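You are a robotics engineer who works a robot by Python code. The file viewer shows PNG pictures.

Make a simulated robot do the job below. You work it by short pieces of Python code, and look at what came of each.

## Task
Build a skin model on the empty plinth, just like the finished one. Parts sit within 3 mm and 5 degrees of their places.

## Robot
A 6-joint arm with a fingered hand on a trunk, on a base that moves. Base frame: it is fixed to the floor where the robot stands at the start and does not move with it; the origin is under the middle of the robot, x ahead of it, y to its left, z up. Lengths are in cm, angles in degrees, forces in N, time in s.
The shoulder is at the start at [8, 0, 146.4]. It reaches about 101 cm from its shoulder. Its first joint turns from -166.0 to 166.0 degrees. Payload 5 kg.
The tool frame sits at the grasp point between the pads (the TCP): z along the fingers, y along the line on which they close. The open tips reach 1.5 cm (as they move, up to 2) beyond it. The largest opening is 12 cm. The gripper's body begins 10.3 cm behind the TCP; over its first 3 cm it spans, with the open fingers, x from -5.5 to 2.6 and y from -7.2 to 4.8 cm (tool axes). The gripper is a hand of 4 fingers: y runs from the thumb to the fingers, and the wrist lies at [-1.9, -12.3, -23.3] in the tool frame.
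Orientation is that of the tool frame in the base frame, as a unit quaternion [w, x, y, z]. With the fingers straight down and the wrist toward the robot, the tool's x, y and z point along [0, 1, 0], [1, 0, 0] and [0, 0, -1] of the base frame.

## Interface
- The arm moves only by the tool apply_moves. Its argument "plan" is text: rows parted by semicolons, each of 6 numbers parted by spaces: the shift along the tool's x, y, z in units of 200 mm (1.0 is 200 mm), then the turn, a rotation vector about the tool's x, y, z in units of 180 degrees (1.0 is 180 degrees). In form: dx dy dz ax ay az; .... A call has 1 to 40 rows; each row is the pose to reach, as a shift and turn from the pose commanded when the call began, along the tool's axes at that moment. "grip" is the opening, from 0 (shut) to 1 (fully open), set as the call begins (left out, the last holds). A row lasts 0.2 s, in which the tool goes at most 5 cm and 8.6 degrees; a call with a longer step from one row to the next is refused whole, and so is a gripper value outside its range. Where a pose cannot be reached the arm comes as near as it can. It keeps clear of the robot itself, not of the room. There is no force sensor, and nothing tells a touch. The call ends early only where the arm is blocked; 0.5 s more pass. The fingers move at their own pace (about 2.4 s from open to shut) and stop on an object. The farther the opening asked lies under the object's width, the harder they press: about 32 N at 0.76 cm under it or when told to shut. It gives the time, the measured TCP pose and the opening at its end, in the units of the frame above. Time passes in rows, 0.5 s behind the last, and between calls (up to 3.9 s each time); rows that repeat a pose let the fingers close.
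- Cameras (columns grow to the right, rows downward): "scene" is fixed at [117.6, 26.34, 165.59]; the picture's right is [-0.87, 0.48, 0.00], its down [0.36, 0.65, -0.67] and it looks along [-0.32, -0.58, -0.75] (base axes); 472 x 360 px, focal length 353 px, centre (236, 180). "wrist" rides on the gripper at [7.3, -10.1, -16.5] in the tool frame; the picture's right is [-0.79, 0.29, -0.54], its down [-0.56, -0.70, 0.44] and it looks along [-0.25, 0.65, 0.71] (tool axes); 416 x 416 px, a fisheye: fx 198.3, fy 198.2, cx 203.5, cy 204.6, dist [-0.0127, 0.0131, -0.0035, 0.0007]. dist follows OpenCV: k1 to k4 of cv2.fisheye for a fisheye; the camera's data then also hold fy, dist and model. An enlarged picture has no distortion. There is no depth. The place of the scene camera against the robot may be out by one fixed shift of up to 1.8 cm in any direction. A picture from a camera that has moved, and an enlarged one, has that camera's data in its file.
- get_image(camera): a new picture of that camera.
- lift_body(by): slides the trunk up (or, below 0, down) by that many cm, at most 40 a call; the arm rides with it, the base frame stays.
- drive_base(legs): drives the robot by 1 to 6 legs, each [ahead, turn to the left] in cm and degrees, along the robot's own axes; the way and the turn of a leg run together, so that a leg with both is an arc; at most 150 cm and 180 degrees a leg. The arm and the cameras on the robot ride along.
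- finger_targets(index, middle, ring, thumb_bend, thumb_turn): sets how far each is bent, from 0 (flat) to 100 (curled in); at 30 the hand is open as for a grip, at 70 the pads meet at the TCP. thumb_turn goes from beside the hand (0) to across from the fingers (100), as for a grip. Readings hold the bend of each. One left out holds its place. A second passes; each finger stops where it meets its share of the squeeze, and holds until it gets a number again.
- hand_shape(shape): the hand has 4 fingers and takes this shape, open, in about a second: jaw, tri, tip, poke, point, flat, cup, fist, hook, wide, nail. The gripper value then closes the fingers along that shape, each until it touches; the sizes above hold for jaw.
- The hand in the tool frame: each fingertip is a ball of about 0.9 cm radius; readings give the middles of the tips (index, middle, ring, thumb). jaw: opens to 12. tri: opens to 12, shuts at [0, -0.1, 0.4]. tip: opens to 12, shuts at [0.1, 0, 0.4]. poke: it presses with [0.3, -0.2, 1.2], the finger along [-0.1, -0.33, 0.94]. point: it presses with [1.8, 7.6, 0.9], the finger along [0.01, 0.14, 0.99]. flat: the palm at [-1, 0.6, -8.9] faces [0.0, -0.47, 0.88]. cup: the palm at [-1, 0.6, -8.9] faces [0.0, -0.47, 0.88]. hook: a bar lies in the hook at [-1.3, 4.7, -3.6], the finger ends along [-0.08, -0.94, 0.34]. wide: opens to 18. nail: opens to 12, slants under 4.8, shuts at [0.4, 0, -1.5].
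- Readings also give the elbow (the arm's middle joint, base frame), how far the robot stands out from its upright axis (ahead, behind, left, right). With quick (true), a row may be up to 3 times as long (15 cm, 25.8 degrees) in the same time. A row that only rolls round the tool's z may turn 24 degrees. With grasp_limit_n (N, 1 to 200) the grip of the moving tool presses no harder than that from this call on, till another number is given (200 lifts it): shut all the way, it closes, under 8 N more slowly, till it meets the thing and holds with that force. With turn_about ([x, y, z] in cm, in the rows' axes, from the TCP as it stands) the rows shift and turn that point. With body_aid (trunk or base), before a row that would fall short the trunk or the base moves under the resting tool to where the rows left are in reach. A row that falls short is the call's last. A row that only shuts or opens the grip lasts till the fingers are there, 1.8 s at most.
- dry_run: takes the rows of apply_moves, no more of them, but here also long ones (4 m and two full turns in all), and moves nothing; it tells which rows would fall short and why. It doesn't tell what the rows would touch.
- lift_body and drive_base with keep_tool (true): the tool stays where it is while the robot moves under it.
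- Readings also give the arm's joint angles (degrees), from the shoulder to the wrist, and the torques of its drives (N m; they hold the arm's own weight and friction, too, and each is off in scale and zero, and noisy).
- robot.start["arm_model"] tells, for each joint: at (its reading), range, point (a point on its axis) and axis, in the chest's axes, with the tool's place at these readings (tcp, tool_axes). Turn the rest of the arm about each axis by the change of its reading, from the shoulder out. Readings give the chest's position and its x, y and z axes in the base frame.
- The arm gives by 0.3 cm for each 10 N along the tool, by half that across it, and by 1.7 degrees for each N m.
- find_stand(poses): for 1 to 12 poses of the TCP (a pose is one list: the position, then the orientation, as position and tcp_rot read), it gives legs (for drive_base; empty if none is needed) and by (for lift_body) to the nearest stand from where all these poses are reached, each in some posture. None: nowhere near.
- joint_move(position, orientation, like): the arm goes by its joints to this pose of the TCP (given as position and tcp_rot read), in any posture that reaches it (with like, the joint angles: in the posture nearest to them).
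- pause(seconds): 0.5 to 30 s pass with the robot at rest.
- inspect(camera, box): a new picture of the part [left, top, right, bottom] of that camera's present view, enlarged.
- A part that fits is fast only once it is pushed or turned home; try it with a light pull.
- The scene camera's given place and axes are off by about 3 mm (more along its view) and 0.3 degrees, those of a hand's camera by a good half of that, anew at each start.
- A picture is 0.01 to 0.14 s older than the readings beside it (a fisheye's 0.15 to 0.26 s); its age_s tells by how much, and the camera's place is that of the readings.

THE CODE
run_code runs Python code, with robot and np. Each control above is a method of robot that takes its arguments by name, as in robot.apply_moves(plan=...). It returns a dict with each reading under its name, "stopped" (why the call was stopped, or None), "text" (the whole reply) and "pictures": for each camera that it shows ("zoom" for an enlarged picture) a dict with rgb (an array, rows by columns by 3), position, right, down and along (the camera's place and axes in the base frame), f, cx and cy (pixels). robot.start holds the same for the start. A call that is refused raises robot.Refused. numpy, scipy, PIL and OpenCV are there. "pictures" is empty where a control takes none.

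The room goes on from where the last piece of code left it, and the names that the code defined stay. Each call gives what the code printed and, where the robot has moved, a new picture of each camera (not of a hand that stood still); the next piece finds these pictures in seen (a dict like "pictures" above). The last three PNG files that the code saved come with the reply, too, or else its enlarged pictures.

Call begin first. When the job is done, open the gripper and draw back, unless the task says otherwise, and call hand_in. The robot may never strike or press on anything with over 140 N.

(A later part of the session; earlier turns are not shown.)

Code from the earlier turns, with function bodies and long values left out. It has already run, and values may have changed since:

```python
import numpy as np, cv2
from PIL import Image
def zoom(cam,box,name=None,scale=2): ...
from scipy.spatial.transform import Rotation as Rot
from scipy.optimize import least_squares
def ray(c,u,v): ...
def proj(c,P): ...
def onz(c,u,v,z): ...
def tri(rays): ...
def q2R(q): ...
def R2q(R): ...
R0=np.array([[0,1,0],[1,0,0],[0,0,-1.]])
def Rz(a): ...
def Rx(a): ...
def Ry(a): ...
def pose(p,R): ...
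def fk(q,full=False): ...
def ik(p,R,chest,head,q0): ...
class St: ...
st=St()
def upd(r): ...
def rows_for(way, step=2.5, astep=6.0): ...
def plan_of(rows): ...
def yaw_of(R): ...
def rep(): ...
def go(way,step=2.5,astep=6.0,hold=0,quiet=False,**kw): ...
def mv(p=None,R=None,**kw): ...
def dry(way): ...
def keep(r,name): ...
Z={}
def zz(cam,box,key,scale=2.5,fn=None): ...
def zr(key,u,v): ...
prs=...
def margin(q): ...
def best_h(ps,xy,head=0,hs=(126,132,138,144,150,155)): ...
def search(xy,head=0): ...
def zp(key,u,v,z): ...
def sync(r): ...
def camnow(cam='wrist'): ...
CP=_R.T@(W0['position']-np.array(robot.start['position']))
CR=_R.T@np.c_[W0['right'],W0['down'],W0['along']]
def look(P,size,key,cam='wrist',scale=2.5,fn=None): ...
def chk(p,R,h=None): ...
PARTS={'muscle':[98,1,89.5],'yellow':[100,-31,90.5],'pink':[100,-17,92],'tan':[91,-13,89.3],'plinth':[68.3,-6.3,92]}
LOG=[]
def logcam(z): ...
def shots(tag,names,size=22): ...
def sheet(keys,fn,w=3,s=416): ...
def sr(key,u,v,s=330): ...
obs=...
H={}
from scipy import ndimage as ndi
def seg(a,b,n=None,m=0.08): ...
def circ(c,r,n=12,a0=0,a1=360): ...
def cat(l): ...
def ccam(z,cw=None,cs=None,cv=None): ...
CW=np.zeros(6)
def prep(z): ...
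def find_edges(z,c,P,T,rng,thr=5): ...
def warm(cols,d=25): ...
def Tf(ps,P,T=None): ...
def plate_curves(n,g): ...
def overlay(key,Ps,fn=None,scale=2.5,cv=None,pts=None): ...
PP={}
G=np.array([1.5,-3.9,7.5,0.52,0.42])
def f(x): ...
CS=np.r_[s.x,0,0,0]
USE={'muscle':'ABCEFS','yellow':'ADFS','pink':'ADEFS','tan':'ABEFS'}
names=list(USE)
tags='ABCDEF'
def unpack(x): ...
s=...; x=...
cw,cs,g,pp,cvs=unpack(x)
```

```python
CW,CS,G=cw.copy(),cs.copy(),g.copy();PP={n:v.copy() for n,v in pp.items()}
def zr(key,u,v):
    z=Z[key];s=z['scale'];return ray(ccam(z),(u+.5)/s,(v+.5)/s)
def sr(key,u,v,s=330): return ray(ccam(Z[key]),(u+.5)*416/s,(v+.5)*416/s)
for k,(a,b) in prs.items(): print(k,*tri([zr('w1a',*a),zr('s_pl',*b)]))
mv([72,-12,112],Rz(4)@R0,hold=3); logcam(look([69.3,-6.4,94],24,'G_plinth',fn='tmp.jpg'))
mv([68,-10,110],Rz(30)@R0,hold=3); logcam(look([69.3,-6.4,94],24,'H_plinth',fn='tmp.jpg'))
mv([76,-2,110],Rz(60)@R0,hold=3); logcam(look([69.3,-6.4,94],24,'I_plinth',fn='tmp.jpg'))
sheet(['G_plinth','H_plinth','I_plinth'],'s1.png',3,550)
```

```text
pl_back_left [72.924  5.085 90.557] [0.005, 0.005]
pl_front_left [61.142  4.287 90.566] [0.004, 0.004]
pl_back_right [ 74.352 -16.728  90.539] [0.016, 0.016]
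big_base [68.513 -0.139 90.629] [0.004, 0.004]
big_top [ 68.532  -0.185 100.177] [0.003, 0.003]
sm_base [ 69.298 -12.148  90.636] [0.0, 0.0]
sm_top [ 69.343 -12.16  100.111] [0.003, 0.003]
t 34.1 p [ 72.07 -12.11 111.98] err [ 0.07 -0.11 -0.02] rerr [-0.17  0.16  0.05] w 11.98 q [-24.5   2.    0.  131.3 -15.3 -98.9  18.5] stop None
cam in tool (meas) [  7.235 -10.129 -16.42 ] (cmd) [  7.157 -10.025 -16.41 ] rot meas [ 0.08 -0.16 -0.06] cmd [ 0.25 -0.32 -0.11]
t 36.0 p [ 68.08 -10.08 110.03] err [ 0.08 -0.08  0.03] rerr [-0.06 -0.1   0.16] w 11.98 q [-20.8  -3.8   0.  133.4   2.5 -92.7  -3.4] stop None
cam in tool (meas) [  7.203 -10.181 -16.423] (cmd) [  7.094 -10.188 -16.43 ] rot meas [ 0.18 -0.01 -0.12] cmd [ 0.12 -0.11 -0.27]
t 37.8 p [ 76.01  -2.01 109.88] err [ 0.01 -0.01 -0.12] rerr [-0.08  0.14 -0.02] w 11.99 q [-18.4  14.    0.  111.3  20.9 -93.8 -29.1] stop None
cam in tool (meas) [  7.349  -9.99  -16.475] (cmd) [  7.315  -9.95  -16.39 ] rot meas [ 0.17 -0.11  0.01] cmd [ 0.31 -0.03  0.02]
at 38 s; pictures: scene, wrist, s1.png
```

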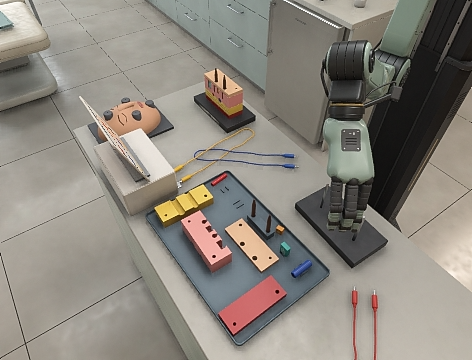

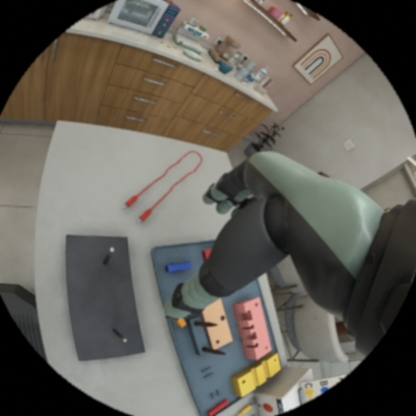

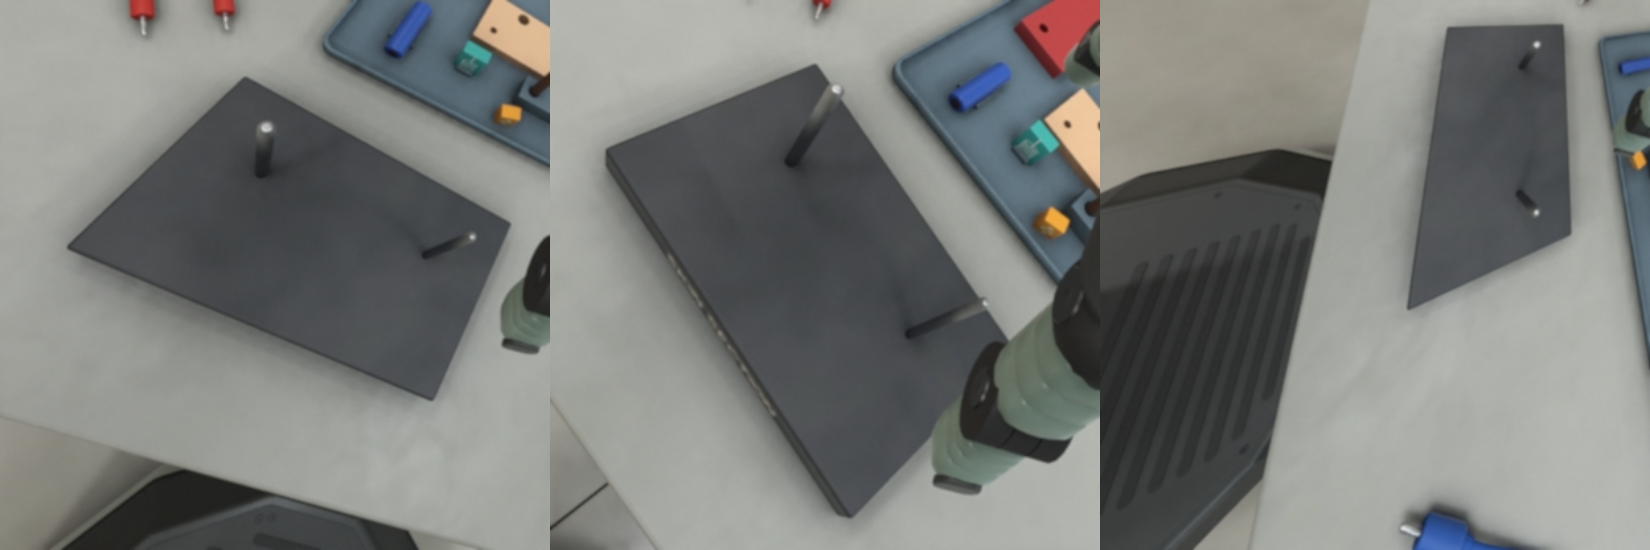

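```python
def cyl_sil(a,b,r,c,n=8,m=0.08):
    P,T=seg(a,b,n,m);v=P-c['position'];nn=np.cross(T,v);nn/=np.linalg.norm(nn,axis=1)[:,None]
    return np.vstack([P+r*nn,P-r*nn]),np.vstack([T,T])
def fit(model,x0,keys,rngs=(4,3,2),filt=None,prior=None,pv=True,thr=5,verbose=True):
    # model(x,c,key)->P,T in base frame ; per-view pose noise optional
    x0=np.array(x0,float);nx=len(x0);x=np.r_[x0,np.zeros(6*len(keys) if pv else 0)]
    cam=lambda x,i:ccam(Z[keys[i]],cv=x[nx+6*i:nx+6*i+6] if pv else None)
    for rng in rngs:
        M=[]
        for i,k in enumerate(keys):
            c=cam(x,i);P,T=model(x[:nx],c,k);q,nn,ok,cols=find_edges(Z[k],c,P,T,rng,thr)
            if filt: ok&=filt(cols)
            M.append((q,nn,ok))
        def res(x):
            o=[]
            for i,k in enumerate(keys):
                c=cam(x,i);q,nn,ok=M[i];o.append((((proj(c,model(x[:nx],c,k)[0])-q)*nn).sum(1))[ok]/0.5)
                if pv:o.append(x[nx+6*i:nx+6*i+6]/(np.r_[[.03]*3,[.05]*3]*(0.3 if Z[k]['cam']=='scene' else 1)))
            if prior is not None:o.append((x[:nx]-x0)/np.array(prior))
            return np.concatenate(o)
        s=least_squares(res,x,loss='cauchy',f_scale=1.5,max_nfev=25);x=s.x
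    if verbose:print('fit',x[:nx],'n',[int(m[2].sum()) for m in M],'med px',round(np.median(abs(s.fun))*.5,2))
    return x[:nx]
def plinth_model(x,c,k):
    ps=x[:4];xb,xf,hl,rb,rs=x[4:9]
    P,T=Tf(ps,*cat([seg([xb,-hl,0],[xb,hl,0],12),seg([xf,-hl,0],[xf,hl,0],12),seg([xb,hl,0],[xf,hl,0],8),seg([xb,-hl,0],[xf,-hl,0],8)]))
    return cat([(P,T),cyl_sil(*Tf(ps,np.array([[0,6,.3],[0,6,9.]])),rb,c,14),cyl_sil(*Tf(ps,np.array([[0,-6,.3],[0,-6,9.]])),rs,c,14)])
keys=['G_plinth','H_plinth','I_plinth','D_plinth','S_plinth','w1a']
xp=fit(plinth_model,[68.92,-6.15,90.57,3.75,4.65,-7.1,11,.38,.28],keys)
PL=xp[:4].copy()
ims=[overlay(k,plinth_model(xp,ccam(Z[k]),k)[0],scale=1.8)[:648,:749] for k in ('G_plinth','H_plinth','S_plinth','w1a')]
Image.fromarray(np.vstack([np.hstack(ims[:2]),np.hstack(ims[2:])])).save('a.png')
zz('scene',[195,62,255,122],'S_sample',2.5)
```

```text
fit [68.88  -6.186 90.599  3.876  4.71  -7.168 10.908  0.39   0.29 ] n [89, 77, 89, 85, 84, 90] med px 0.17
at 38 s; pictures: a.png, S_sample.png
```

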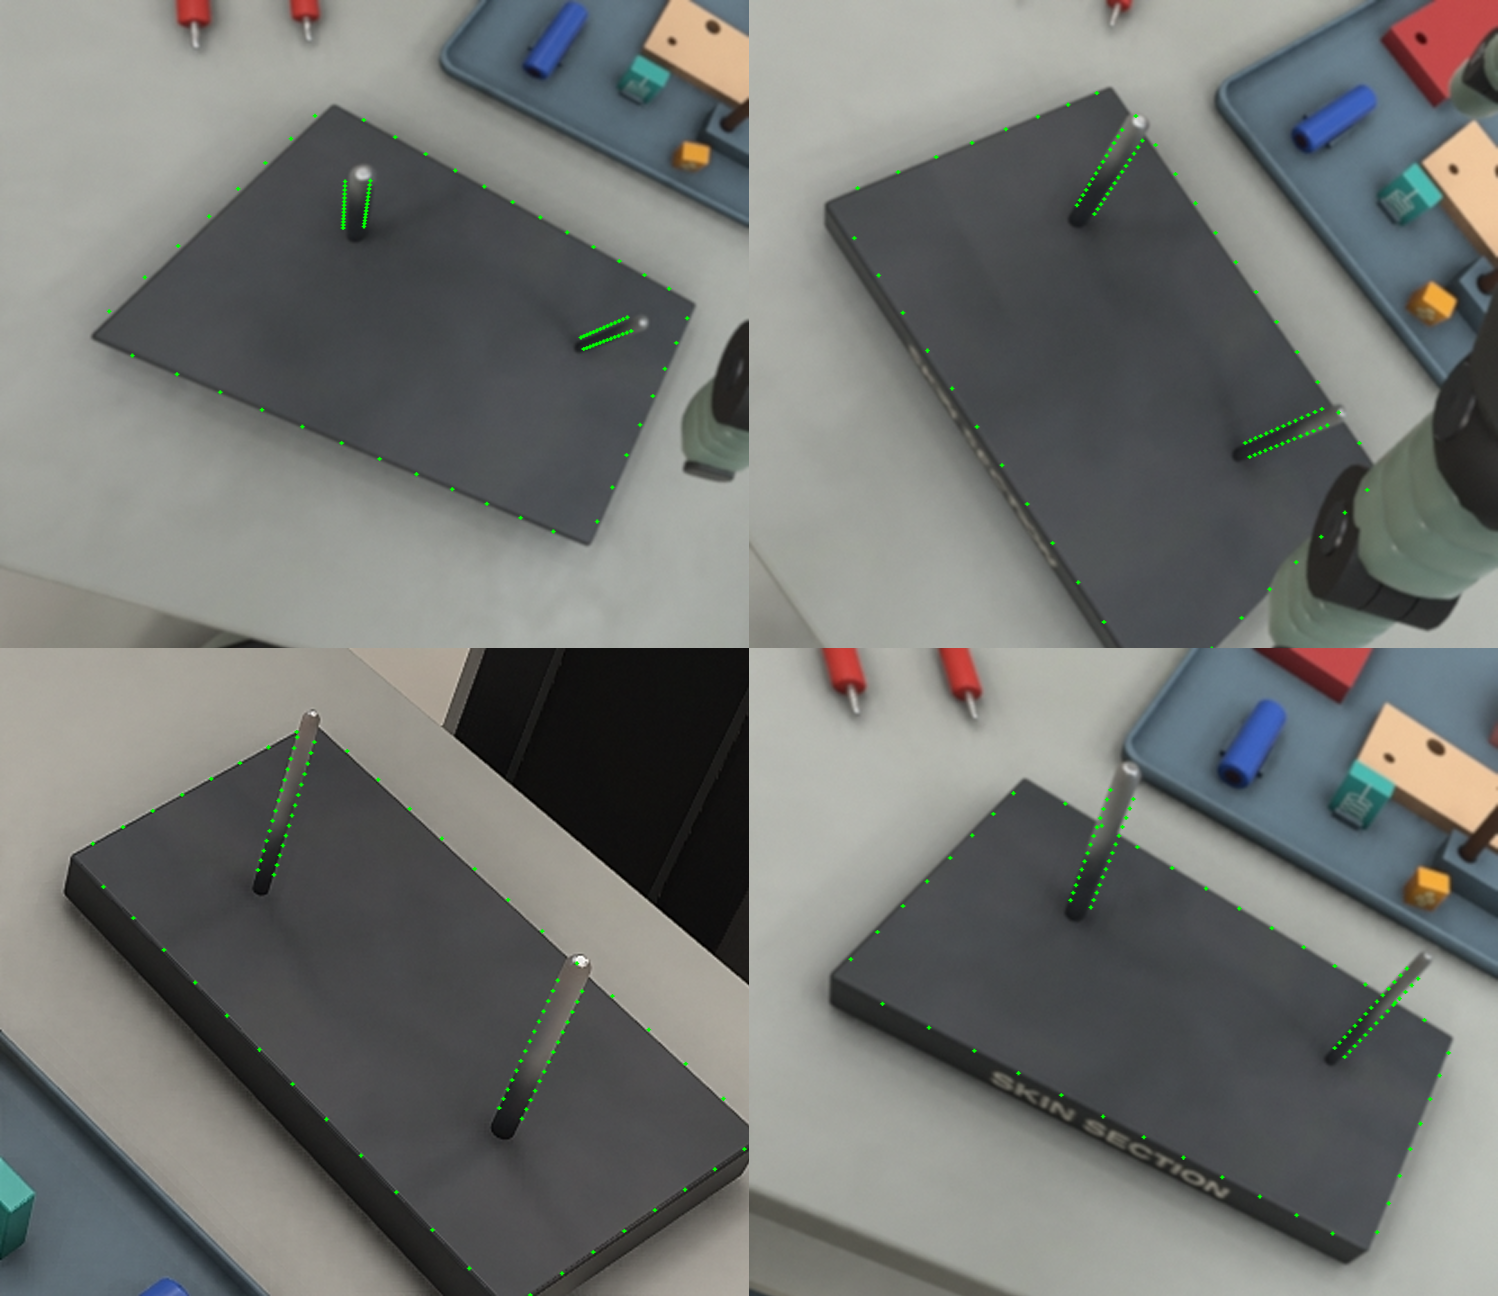

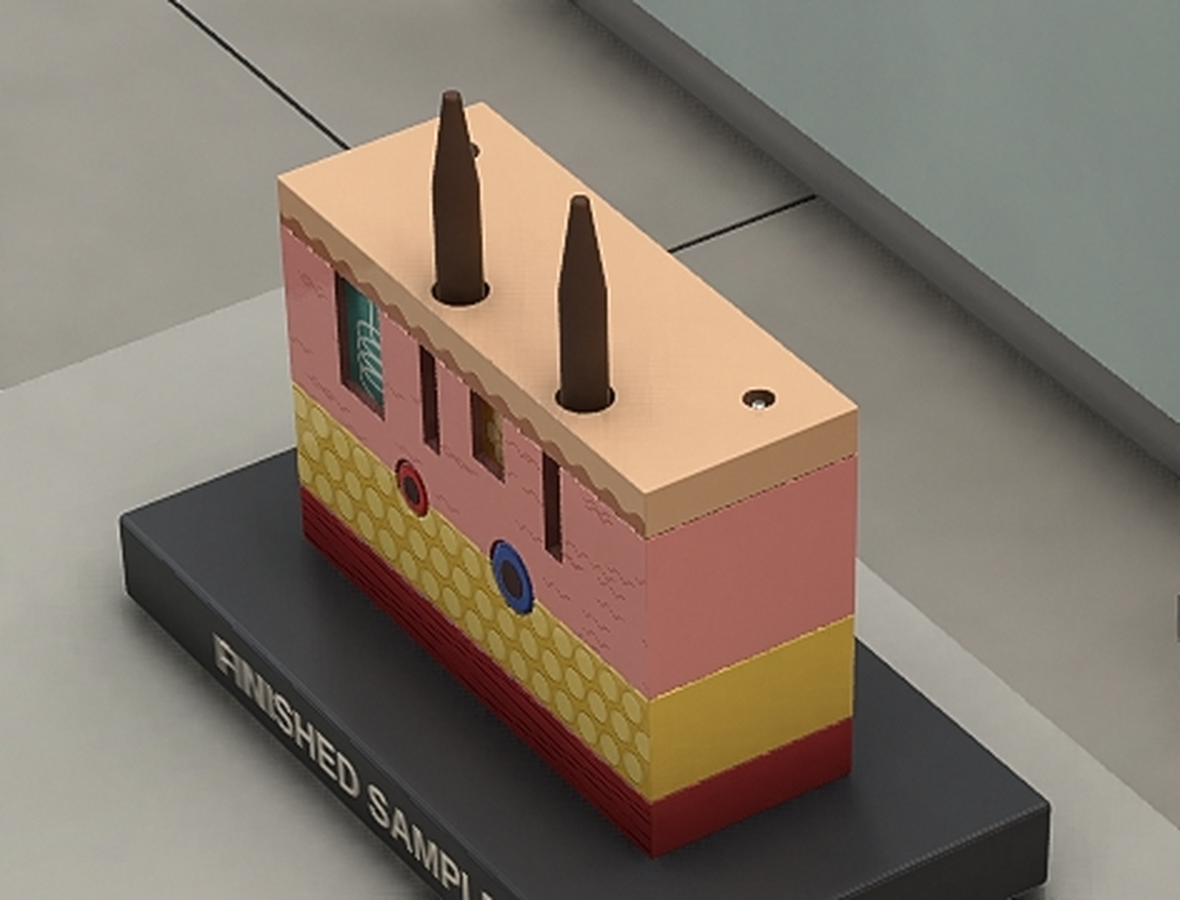

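```python
pts={}
for k,(a,b) in {'FR':((408,441),(647,492)),'BR':((351,659),(858,407)),'FL':((713,569),(278,178)),'BL':((696,774),(484,102)),'h1':((566,537),(581,199)),'h2':((678,583),(452,94)),'botFR':((295,410),(654,857)),'botBR':((239,581),(851,770))}.items():
    pts[k],e=tri([zr('w2a',*a),zr('S_sample',*b)]);print(k,pts[k],e)
ey=(pts['FL']-pts['FR']+pts['BL']-pts['BR']);syaw=np.degrees(np.arctan2(ey[1],ey[0]))-90
cen=(pts['FL']+pts['FR']+pts['BL']+pts['BR'])/4;so=cen+Rz(syaw)@[1.2,0,0];so[2]=90.6
loc=lambda P:Rz(-syaw)@(P-so)
print(syaw,so,{k:loc(v) for k,v in pts.items()})
def onfront(u,v,xf=-4.0):
    o,d=zr('S_sample',u,v);o=loc(o);d=Rz(-syaw)@d;return o+d*(xf-o[0])/d[0]
for k,uv in dict(top=(647,492),tanb=(648,538),pinkb=(651,699),yelb=(653,801),bot=(654,857),red=(412,488),blue=(513,576),tealTL=(333,266),tealBL=(343,382),tealBR=(385,420),s1B=(432,449),orBL=(475,456),orBR=(503,481),s2B=(555,558)).items(): print(k,onfront(*uv))
# tray floor from vertical edges in scene views
zz('scene',[178,205,238,275],'S_pink2',2.5); zz('scene',[262,218,322,284],'S_small',2.5); zz('scene',[200,162,250,212],'S_red',2.5)
```

```text
FR [ 72.944 -57.362 100.092] [0.097, 0.097]
BR [ 67.341 -58.002 100.001] [0.148, 0.148]
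FL [ 74.445 -72.586  99.885] [0.045, 0.045]
BL [ 68.837 -73.155  99.898] [0.068, 0.068]
h1 [ 72.371 -61.302 104.829] [0.077, 0.077]
h2 [ 72.873 -66.341 104.787] [0.092, 0.092]
botFR [ 72.917 -57.304  90.326] [0.111, 0.111]
botBR [ 67.405 -57.882  90.334] [0.145, 0.145]
-174.36485128860295 [ 69.697 -65.394  90.6  ] {'FR': array([-4.02 , -7.675,  9.492]), 'BR': array([ 1.62 , -7.587,  9.401]), 'FL': array([-4.019,  7.623,  9.285]), 'BL': array([1.619, 7.639, 9.298]), 'h1': array([-3.062, -3.81 , 14.229]), 'h2': array([-3.067,  1.254, 14.187]), 'botFR': array([-3.999, -7.735, -0.274]), 'botBR': array([ 1.544, -7.701, -0.266])}
top [-4.    -7.498  9.448]
tanb [-4.    -7.51   8.284]
pinkb [-4.    -7.532  4.056]
yelb [-4.    -7.551  1.257]
bot [-4.    -7.557 -0.325]
red [-4.     2.405  3.897]
blue [-4.    -1.909  3.999]
tealTL [-4.     5.428  8.17 ]
tealBL [-4.     5.313  5.153]
tealBR [-4.     3.468  5.146]
s1B [-4.     1.407  5.518]
orBL [-4.    -0.474  6.391]
orBR [-4.    -1.637  6.389]
s2B [-4.    -3.724  5.551]
at 38 s; pictures: S_pink2.png, S_small.png, S_red.png
```

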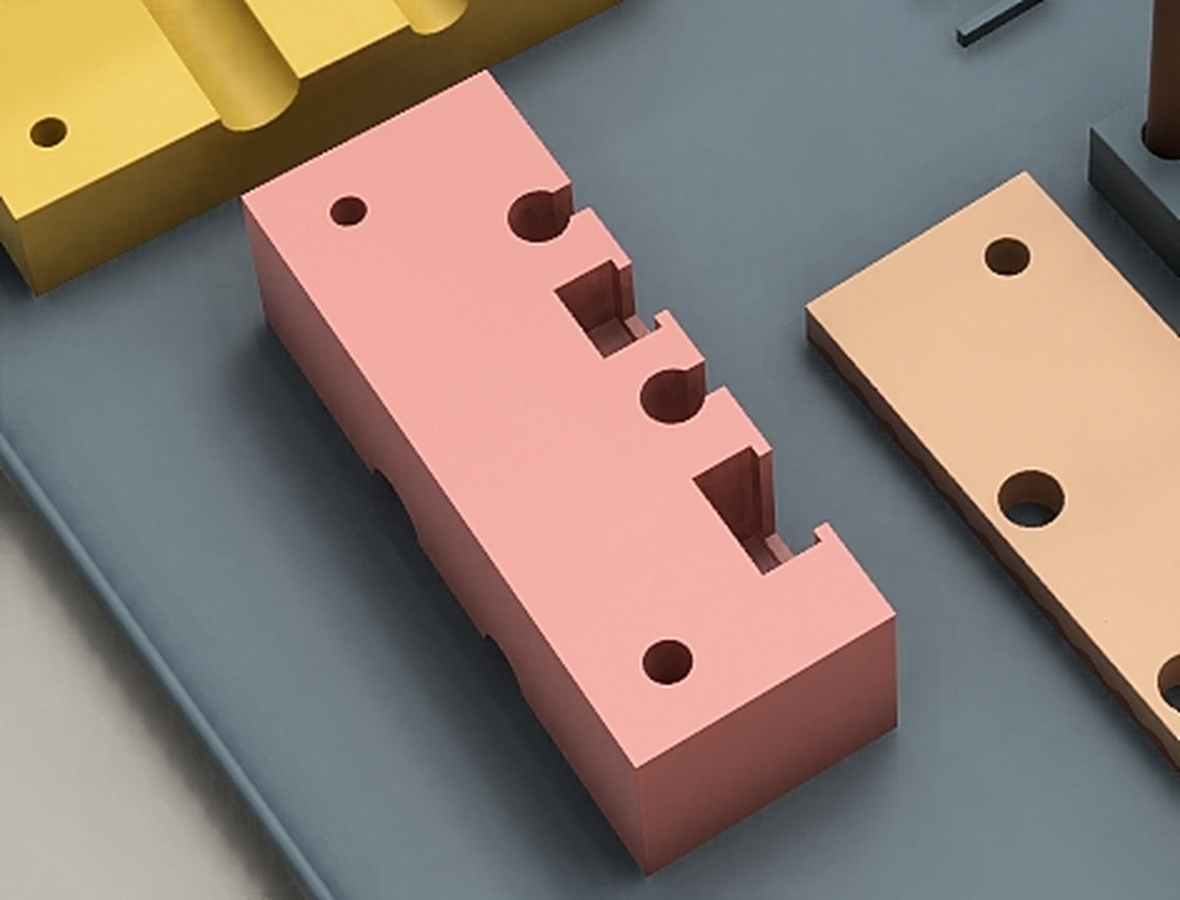

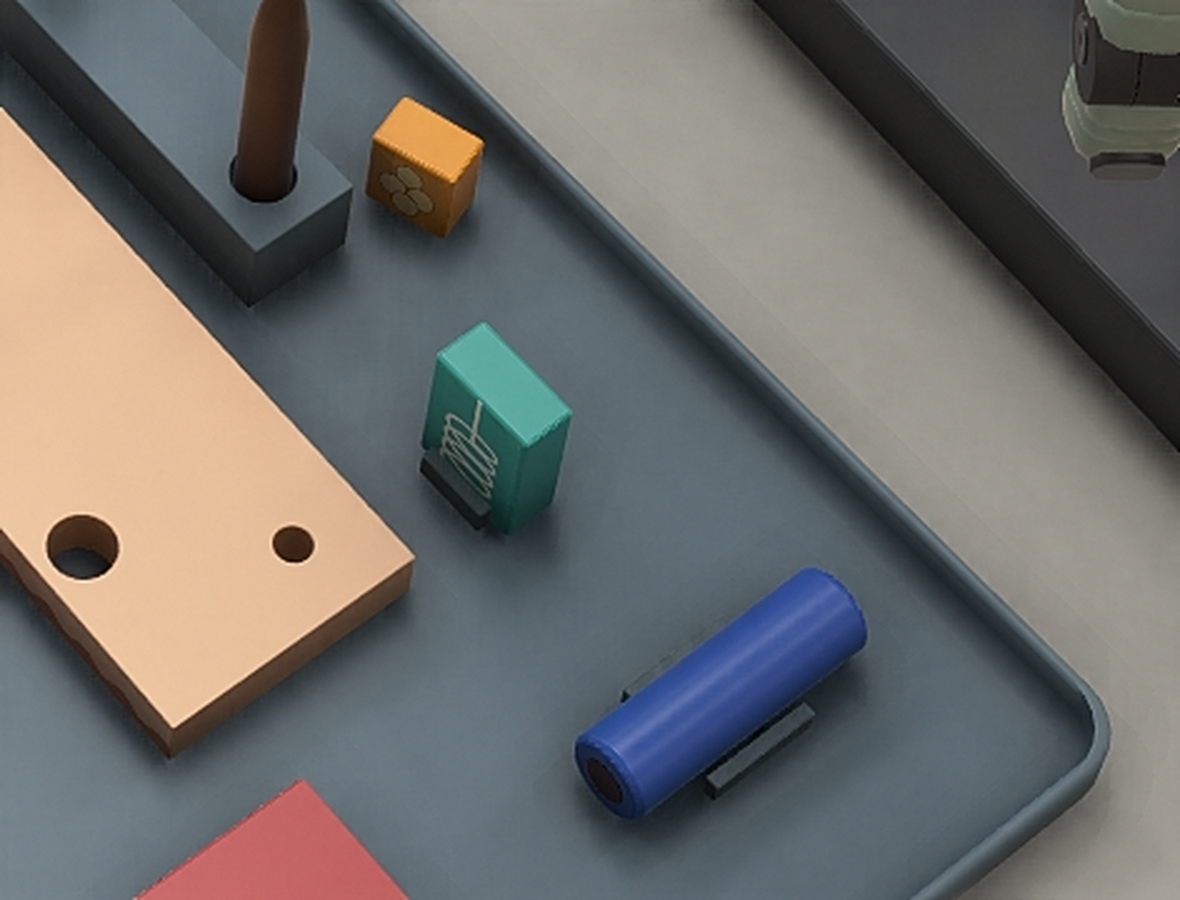

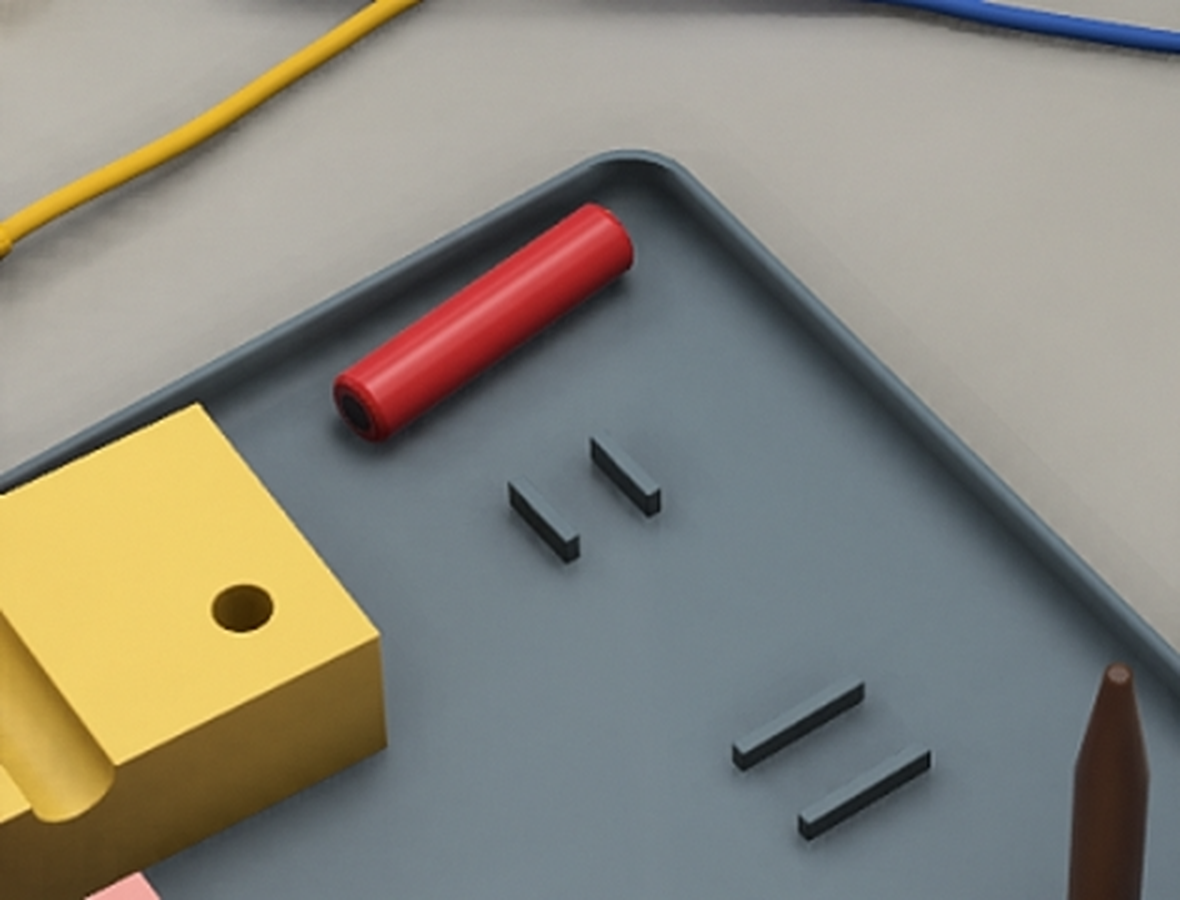

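```python
ZT=88.37;TH=dict(muscle=1.6,yellow=2.8,pink=4.2,tan=1.2)
def rim_model(x,c,k):
    ps=x[:4];a,b=x[4:6]
    return Tf(ps,*cat([seg([a,-b+2,0],[a,b-2,0],30,0),seg([-a,-b+2,0],[-a,b-2,0],30,0),seg([-a+2,b,0],[a-2,b,0],20,0),seg([-a+2,-b,0],[a-2,-b,0],20,0)]))
z=zz('scene',[135,160,345,355],'S_tray',2.5)
for uv in ((1102,700),(1090,775),(925,895),(400,10)): print([zp('S_small',*uv,h) for h in (88.4,89.0,89.4)])
def chkpath(way,h=None):
    q=st.q.copy();ch=st.chest.copy();m=1e9;em=0
    if h: ch[2]=h
    for p,R in rows_for(way,4,10):
        q,e=ik(p,R,ch,st.head,q);m=min(m,margin(q));em=max(em,e)
    print('path margin',round(m,1),'err',round(em,2),'end q',q.round(0));return em<0.05
for sh in ('jaw','tri','tip'):
    robot.hand_shape(shape=sh)
    for gv in (0.6,0.467,0.25,0.1):
        r=go([(st.cp,st.cR)],grip=gv,quiet=True);print(sh,gv,r['width'],r['bend'],r['fingertips'])
robot.hand_shape(shape='jaw')
```

```text
[array([77.78 ,  2.629, 88.4  ]), array([78.085,  2.817, 89.   ]), array([78.288,  2.943, 89.4  ])]
[array([78.88 ,  3.659, 88.4  ]), array([79.176,  3.84 , 89.   ]), array([79.374,  3.96 , 89.4  ])]
[array([82.784,  4.05 , 88.4  ]), array([83.05 ,  4.227, 89.   ]), array([83.228,  4.346, 89.4  ])]
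[array([ 80.411, -15.83 ,  88.4  ]), array([ 80.696, -15.5  ,  89.   ]), array([ 80.886, -15.279,  89.4  ])]
jaw 0.6 7.11 [46.0, 46.0, 46.0, 47.0, 100.0] [[0.82, 4.39, 0.45], [-1.44, 4.59, 0.39], [-3.46, 4.57, -0.01], [-0.01, -4.45, 0.39]]
jaw 0.467 5.42 [52.0, 51.0, 51.0, 52.0, 100.0] [[0.86, 3.53, 0.56], [-1.38, 3.64, 0.5], [-3.39, 3.78, 0.0], [-0.01, -3.75, 0.4]]
jaw 0.25 2.73 [62.0, 61.0, 60.0, 62.0, 100.0] [[0.76, 2.1, 0.39], [-1.39, 2.32, 0.42], [-3.51, 2.52, -0.04], [0.05, -1.99, 0.29]]
jaw 0.1 1.41 [71.0, 68.0, 66.0, 65.0, 100.0] [[0.78, 0.89, 0.31], [-1.42, 1.46, 0.31], [-3.48, 1.66, 0.03], [0.03, -0.66, -0.02]]
tri 0.6 7.1 [46.0, 46.0, 95.0, 47.0, 99.0] [[1.1, 4.52, 0.54], [-1.25, 4.5, 0.49], [-3.3, -0.79, -6.53], [0.01, -4.44, 0.39]]
tri 0.467 5.51 [52.0, 51.0, 95.0, 51.0, 100.0] [[1.12, 3.67, 0.41], [-1.22, 3.73, 0.39], [-3.3, -0.79, -6.53], [0.04, -3.71, 0.31]]
tri 0.25 2.84 [60.0, 61.0, 95.0, 60.0, 100.0] [[1.07, 2.23, 0.5], [-1.2, 2.32, 0.45], [-3.3, -0.79, -6.53], [-0.02, -2.38, 0.35]]
tri 0.1 1.14 [70.0, 70.0, 96.0, 65.0, 100.0] [[1.07, 0.88, 0.31], [-1.21, 1.1, 0.34], [-3.27, -0.8, -6.81], [0.08, -0.76, 0.09]]
tip 0.6 7.14 [46.0, 93.0, 95.0, 46.0, 100.0] [[-0.09, 4.47, 0.51], [-1.2, -0.48, -5.52], [-3.29, -0.83, -6.46], [0.01, -4.65, 0.47]]
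tip 0.467 5.4 [51.0, 93.0, 95.0, 52.0, 100.0] [[0.0, 3.71, 0.52], [-1.0, -0.39, -5.45], [-3.29, -0.83, -6.46], [0.0, -3.79, 0.41]]
tip 0.25 2.61 [60.0, 93.0, 95.0, 61.0, 100.0] [[0.12, 2.24, 0.57], [-1.05, -0.54, -5.48], [-3.29, -0.83, -6.52], [0.12, -2.41, 0.42]]
tip 0.1 1.26 [71.0, 95.0, 97.0, 66.0, 100.0] [[0.38, 0.69, 0.18], [-1.1, -0.38, -5.85], [-3.32, -0.81, -6.79], [0.17, -0.91, 0.04]]
at 60 s; pictures: scene, wrist, S_tray.png
```

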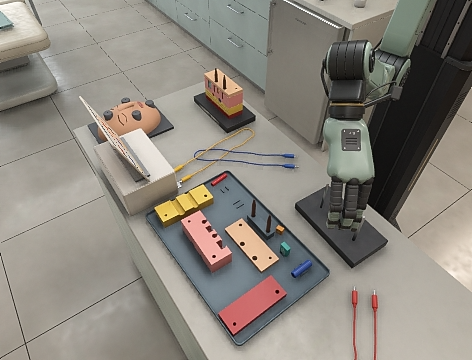

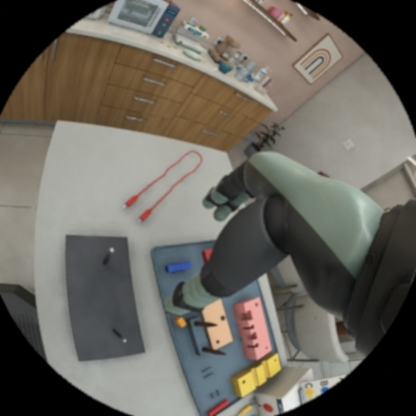

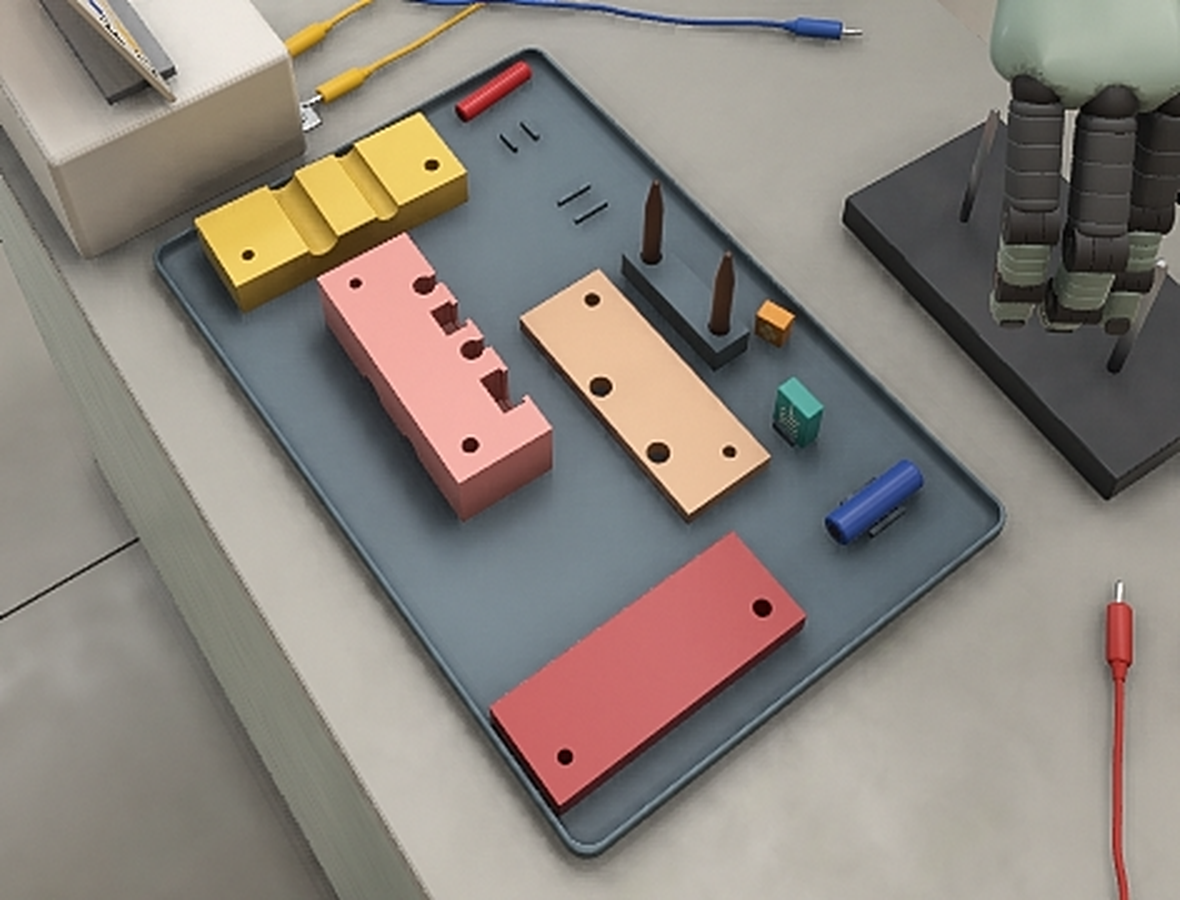

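```python
print(tri([zr('S_small',1103,733),zr('w1b',141,480)]))
for uv in ((620,842),(800,693),(990,535),(565,835),(170,280),(180,235),(510,55),(560,70),(990,495)): print(uv,zp('S_tray',*uv,89.0),zp('S_tray',*uv,89.4))
def part_grip(ps,zrel,flip=False,dx=0,dy=0):
    R=Rz(ps[3]+(180 if flip else 0))@R0
    return Tf(ps[:4],np.array([-1.2+dx,dy,zrel])),R
pg,Rg=part_grip(PP['muscle'],0);print(pg,Tf(PP['muscle'],np.array([1.6,0,0])))
chkpath([([88,0,122],Rz(80)@R0),([pg[0],pg[1],124],Rg)])
chkpath([([88,0,122],Rz(80)@R0),([92,pg[1],124],Rg)])
print(chk([pg[0],pg[1],89.8],Rg,127),chk([pg[0],pg[1],96],Rg,127))
```

```text
(array([78.716,  3.535, 89.523]), [0.054, 0.054])
(620, 842) [103.82    7.607  89.   ] [103.89    7.708  89.4  ]
(800, 693) [92.89   5.915 89.   ] [93.017  6.025 89.4  ]
(990, 535) [79.764  3.856 89.   ] [79.958  3.976 89.4  ]
(565, 835) [105.844   6.146  89.   ] [105.903   6.254  89.4  ]
(170, 280) [111.082 -31.506  89.   ] [111.114 -31.202  89.4  ]
(180, 235) [109.47  -34.292  89.   ] [109.511 -33.974  89.4  ]
(510, 55) [ 85.75  -37.773  89.   ] [ 85.914 -37.437  89.4  ]
(560, 70) [ 83.544 -35.052  89.   ] [ 83.719 -34.73   89.4  ]
(990, 495) [78.339  2.077 89.   ] [78.541  2.206 89.4  ]
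[98.55   1.382 89.946] [98.172  4.156 89.946]
path margin 9.7 err 0.0 end q [-11.  69.   0.  33.  37. -94. -76.]
path margin 8.6 err 0.0 end q [ -13.   54.    0.   64.   38. -106.  -65.]
(array([-11.,  68.,   0.,  24.,  37., -87., -82.]), np.float64(0.0), np.float64(11.0)) (array([-11.,  69.,   0.,  33.,  37., -95., -76.]), np.float64(0.0), np.float64(15.7))
at 60 s; pictures: none, as the robot has not moved
```

```python
def lift(by):
    cp=st.cp.copy();cR=st.cR.copy();z0=st.chest[2]
    r=robot.lift_body(by=by);upd(r);st.cp=cp+[0,0,by];st.cR=cR
    if r['stopped'] or abs(st.p[2]-st.cp[2])>0.5: print('LIFT',r['text']); st.cp=st.p.copy()
    rep();return r
def grip(w,rows=1,**kw):
    r=go([(st.cp,st.cR)],grip=float(np.clip(w/12,0,1)),hold=rows-1,quiet=True,**kw);print('w',r['width'],'tips',r['fingertips'],'bend',r['bend']);return r
robot.hand_shape(shape='tri')
pg,Rg=part_grip(PP['muscle'],0,dx=-0.1)
go([([88,0,122],Rz(80)@R0),([pg[0],pg[1],124],Rg)],grip=6.5/12,hold=1)
lift(-28)
mv([pg[0],pg[1],92.5],Rg,step=1,hold=3);print(st.r['fingertips'],st.chest)
logcam(look([98.5,1.4,90],20,'m1'));look([98.5,2,90],18,'m1s',cam='scene')
```

```text
t 63.5 p [ 98.54   1.33 123.81] err [-0.024  0.047 -0.19 ] rerr [0.11 0.01 0.04] w 6.36 q [-10.9  68.3   0.   33.5  36.8 -94.4 -76.3] stop None
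t 68.0 p [98.57  1.39 95.91] err [ 0.006  0.107 -0.09 ] rerr [ 0.12 -0.11  0.04] w 6.36 q [-10.9  68.3   0.   33.2  36.8 -94.1 -76.4] stop None
t 69.4 p [98.47  1.54 92.34] err [-0.094  0.257 -0.16 ] rerr [ 0.12 -0.11  0.04] w 6.36 q [-10.9  67.6   0.   28.6  36.7 -89.8 -79.6] stop None
[[1.02, 4.12, 0.46], [-1.2, 4.15, 0.32], [-3.3, -0.8, -6.53], [-0.02, -4.21, 0.3]] [ 23.79 -31.61 127.62]
cam in tool (meas) [  7.379 -10.33  -16.265] (cmd) [  7.464 -10.098 -16.07 ] rot meas [ 0.12 -0.06  0.08] cmd [ 0.01 -0.18  0.04]
at 69 s; pictures: scene, wrist, m1.png, m1s.png
```

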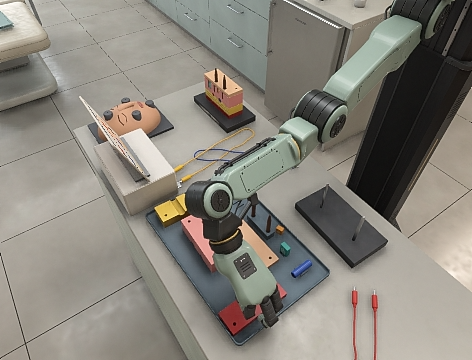

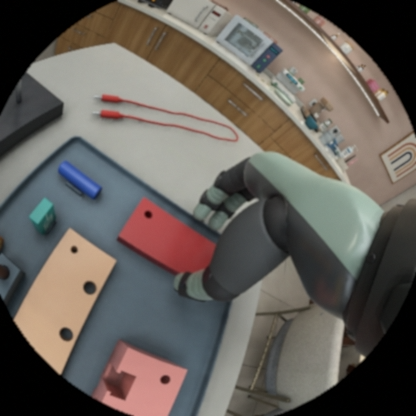

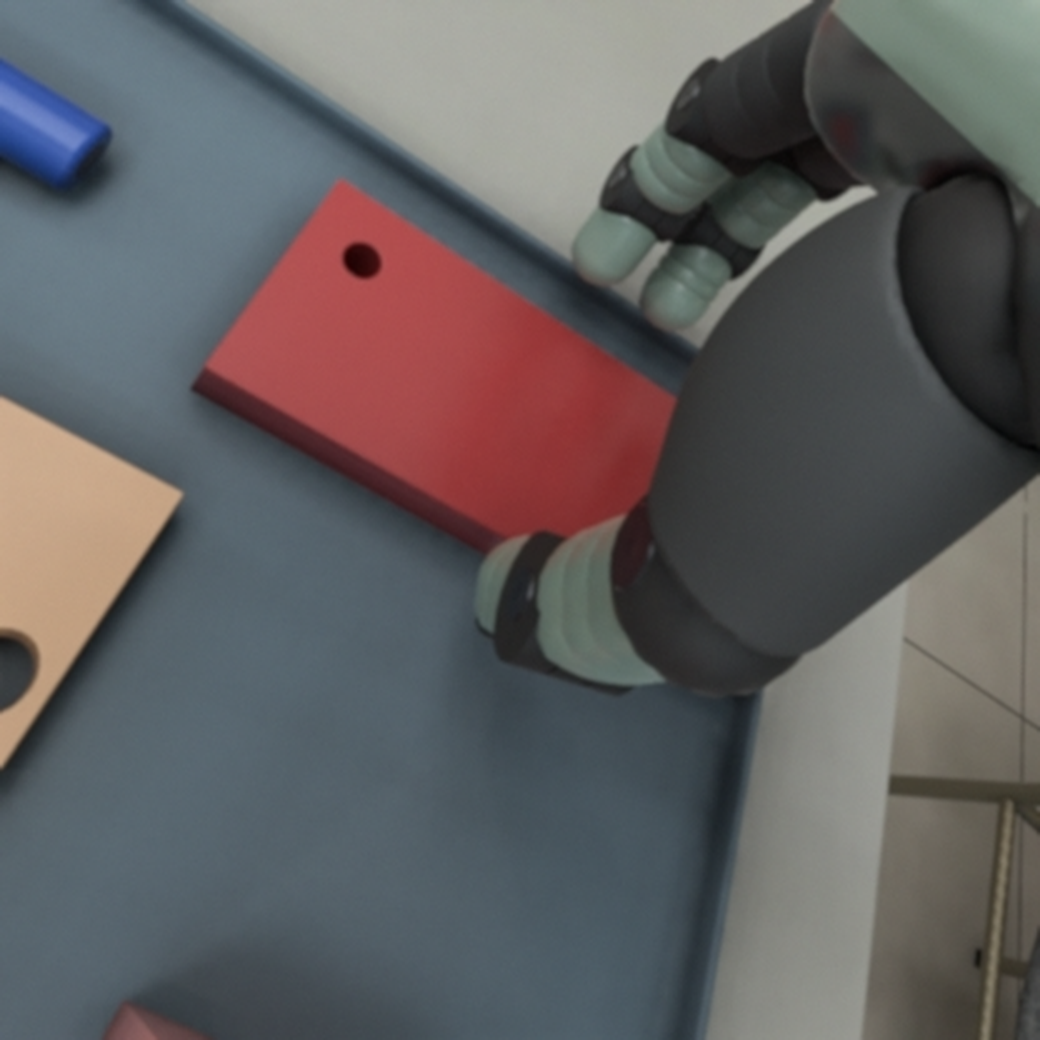

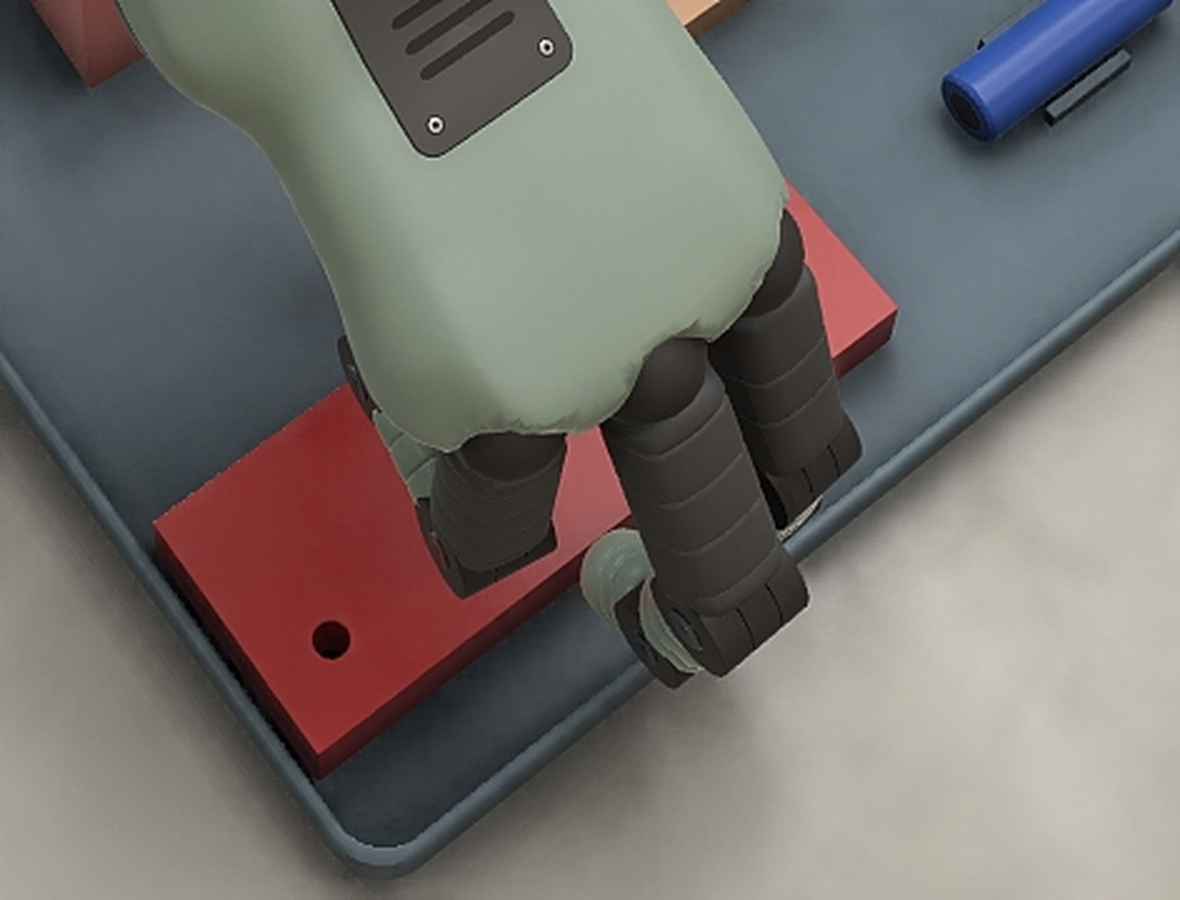

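```python
def recal():
    global CP,CR
    CP=np.mean([l['R'].T@(l['pc']-l['p']) for l in LOG],0)
    CR=Rot.from_matrix(np.array([l['R'].T@l['Rc'] for l in LOG])).mean().as_matrix()
recal();print(CP,CR)
def tcp_from(z):
    Rc=np.c_[z['right'],z['down'],z['along']];u,_,vt=np.linalg.svd(Rc);Rc=u@vt
    R=Rc@CR.T;return np.array(z['position'])-R@CP,R
for l in LOG:
    R=l['Rc']@CR.T;p=l['pc']-R@CP
    print('cam-meas',p-l['p'],'cam-cmd',p-l['cp'],np.degrees(Rot.from_matrix(R@l['cR'].T).as_rotvec()).round(2))
def plate_model(n):
    return lambda x,c,k: Tf(x,*plate_curves(n,G))
x=fit(plate_model('muscle'),PP['muscle'],['m1'],filt=warm,pv=False,prior=[1,1,.02,2]);print(x-PP['muscle'])
ft=np.array(st.r['fingertips']);p,R=tcp_from(Z['m1'])
overlay('m1',np.vstack([plate_model('muscle')(PP['muscle'],None,None)[0],ft@R.T+p]),'a.png')
```

```text
[  7.297 -10.151 -16.417] [[-0.789 -0.56  -0.253]
 [ 0.288 -0.7    0.653]
 [-0.543  0.443  0.714]]
cam-meas [-0.081  0.02  -0.025] cam-cmd [ 0.029  0.05  -0.145] [-0.06  0.03  0.17]
cam-meas [ 0.02   0.082 -0.022] cam-cmd [ 0.17   0.102 -0.132] [-0.06  0.01  0.23]
cam-meas [-0.035 -0.074  0.092] cam-cmd [ 0.095  0.146 -0.098] [0.16 0.15 0.12]
cam-meas [-0.013  0.039 -0.024] cam-cmd [0.047 0.109 0.046] [0.02 0.   0.1 ]
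cam-meas [ 0.082 -0.06   0.044] cam-cmd [ 0.222 -0.08  -0.116] [-0.01  0.22 -0.02]
cam-meas [ 0.024 -0.038  0.025] cam-cmd [ 0.214 -0.018 -0.265] [0.01 0.1  0.08]
cam-meas [ 0.048 -0.074  0.023] cam-cmd [ 0.118 -0.184  0.003] [-0.22  0.09  0.07]
cam-meas [ 0.    -0.061 -0.012] cam-cmd [ 0.08  -0.141  0.018] [ 0.   -0.02  0.23]
cam-meas [0.039 0.149 0.055] cam-cmd [ 0.049  0.139 -0.065] [-0.11  0.14 -0.06]
cam-meas [-0.047 -0.195 -0.154] cam-cmd [-0.141  0.063 -0.314] [ 0.14 -0.06 -0.08]
fit [  98.282    2.365   89.938 -262.259] n [36] med px 0.07
[-0.106 -0.206 -0.008 -0.011]
at 69 s; pictures: a.png
```

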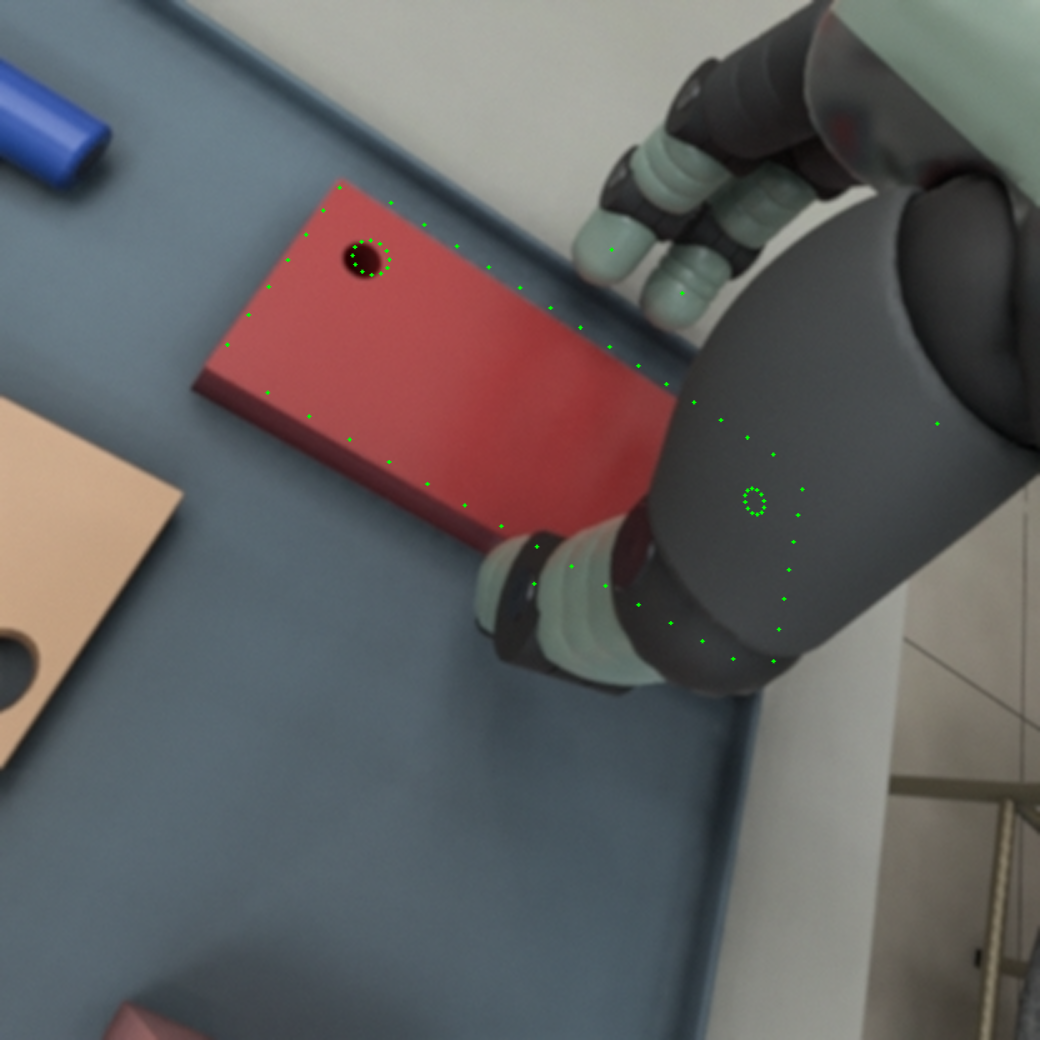

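```python
mv([pg[0],pg[1]-0.1,90.0],Rg,step=0.6,hold=2)
r=grip(0,rows=3,grasp_limit_n=15);rep()
look([98.5,1.4,90],20,'m2')
mv(st.cp+[0,0,3],step=0.6,hold=3);print(st.r['fingertips'],st.r['width'])
logcam(look([98.5,1.4,93],20,'m3'));look([98.5,2,93],20,'m3s',cam='scene')
```

```text
t 71.0 p [98.56  1.39 90.06] err [-0.004  0.207  0.06 ] rerr [ 0.36 -0.21 -0.07] w 6.33 q [-10.8  68.1   0.   23.7  37.  -86.3 -82.4] stop None
w 4.96 tips [[1.05, 3.29, 0.49], [-1.16, 3.29, 0.53], [-3.35, -0.73, -7.49], [0.0, -3.73, 0.38]] bend [54.0, 54.0, 100.0, 54.0, 100.0]
t 72.9 p [98.59  1.19 89.89] err [ 0.026  0.007 -0.11 ] rerr [ 0.24 -0.1  -0.07] w 4.96 q [-10.9  68.2   0.   23.4  36.7 -86.2 -82.3] stop None
t 74.7 p [98.61  1.26 92.83] err [ 0.046  0.077 -0.17 ] rerr [ 0.24 -0.1  -0.07] w 4.93 q [-10.9  67.3   0.   30.3  36.7 -91.  -78.8] stop None
[[1.05, 3.29, 0.49], [-1.16, 3.29, 0.53], [-3.38, -0.58, -7.71], [0.0, -3.73, 0.38]] 4.93
cam in tool (meas) [  7.362 -10.058 -16.506] (cmd) [  7.355 -10.042 -16.28 ] rot meas [ 0.08  0.12 -0.01] cmd [-0.14 -0.01  0.06]
at 75 s; pictures: scene, wrist, m2.png, m3.png, m3s.png
```

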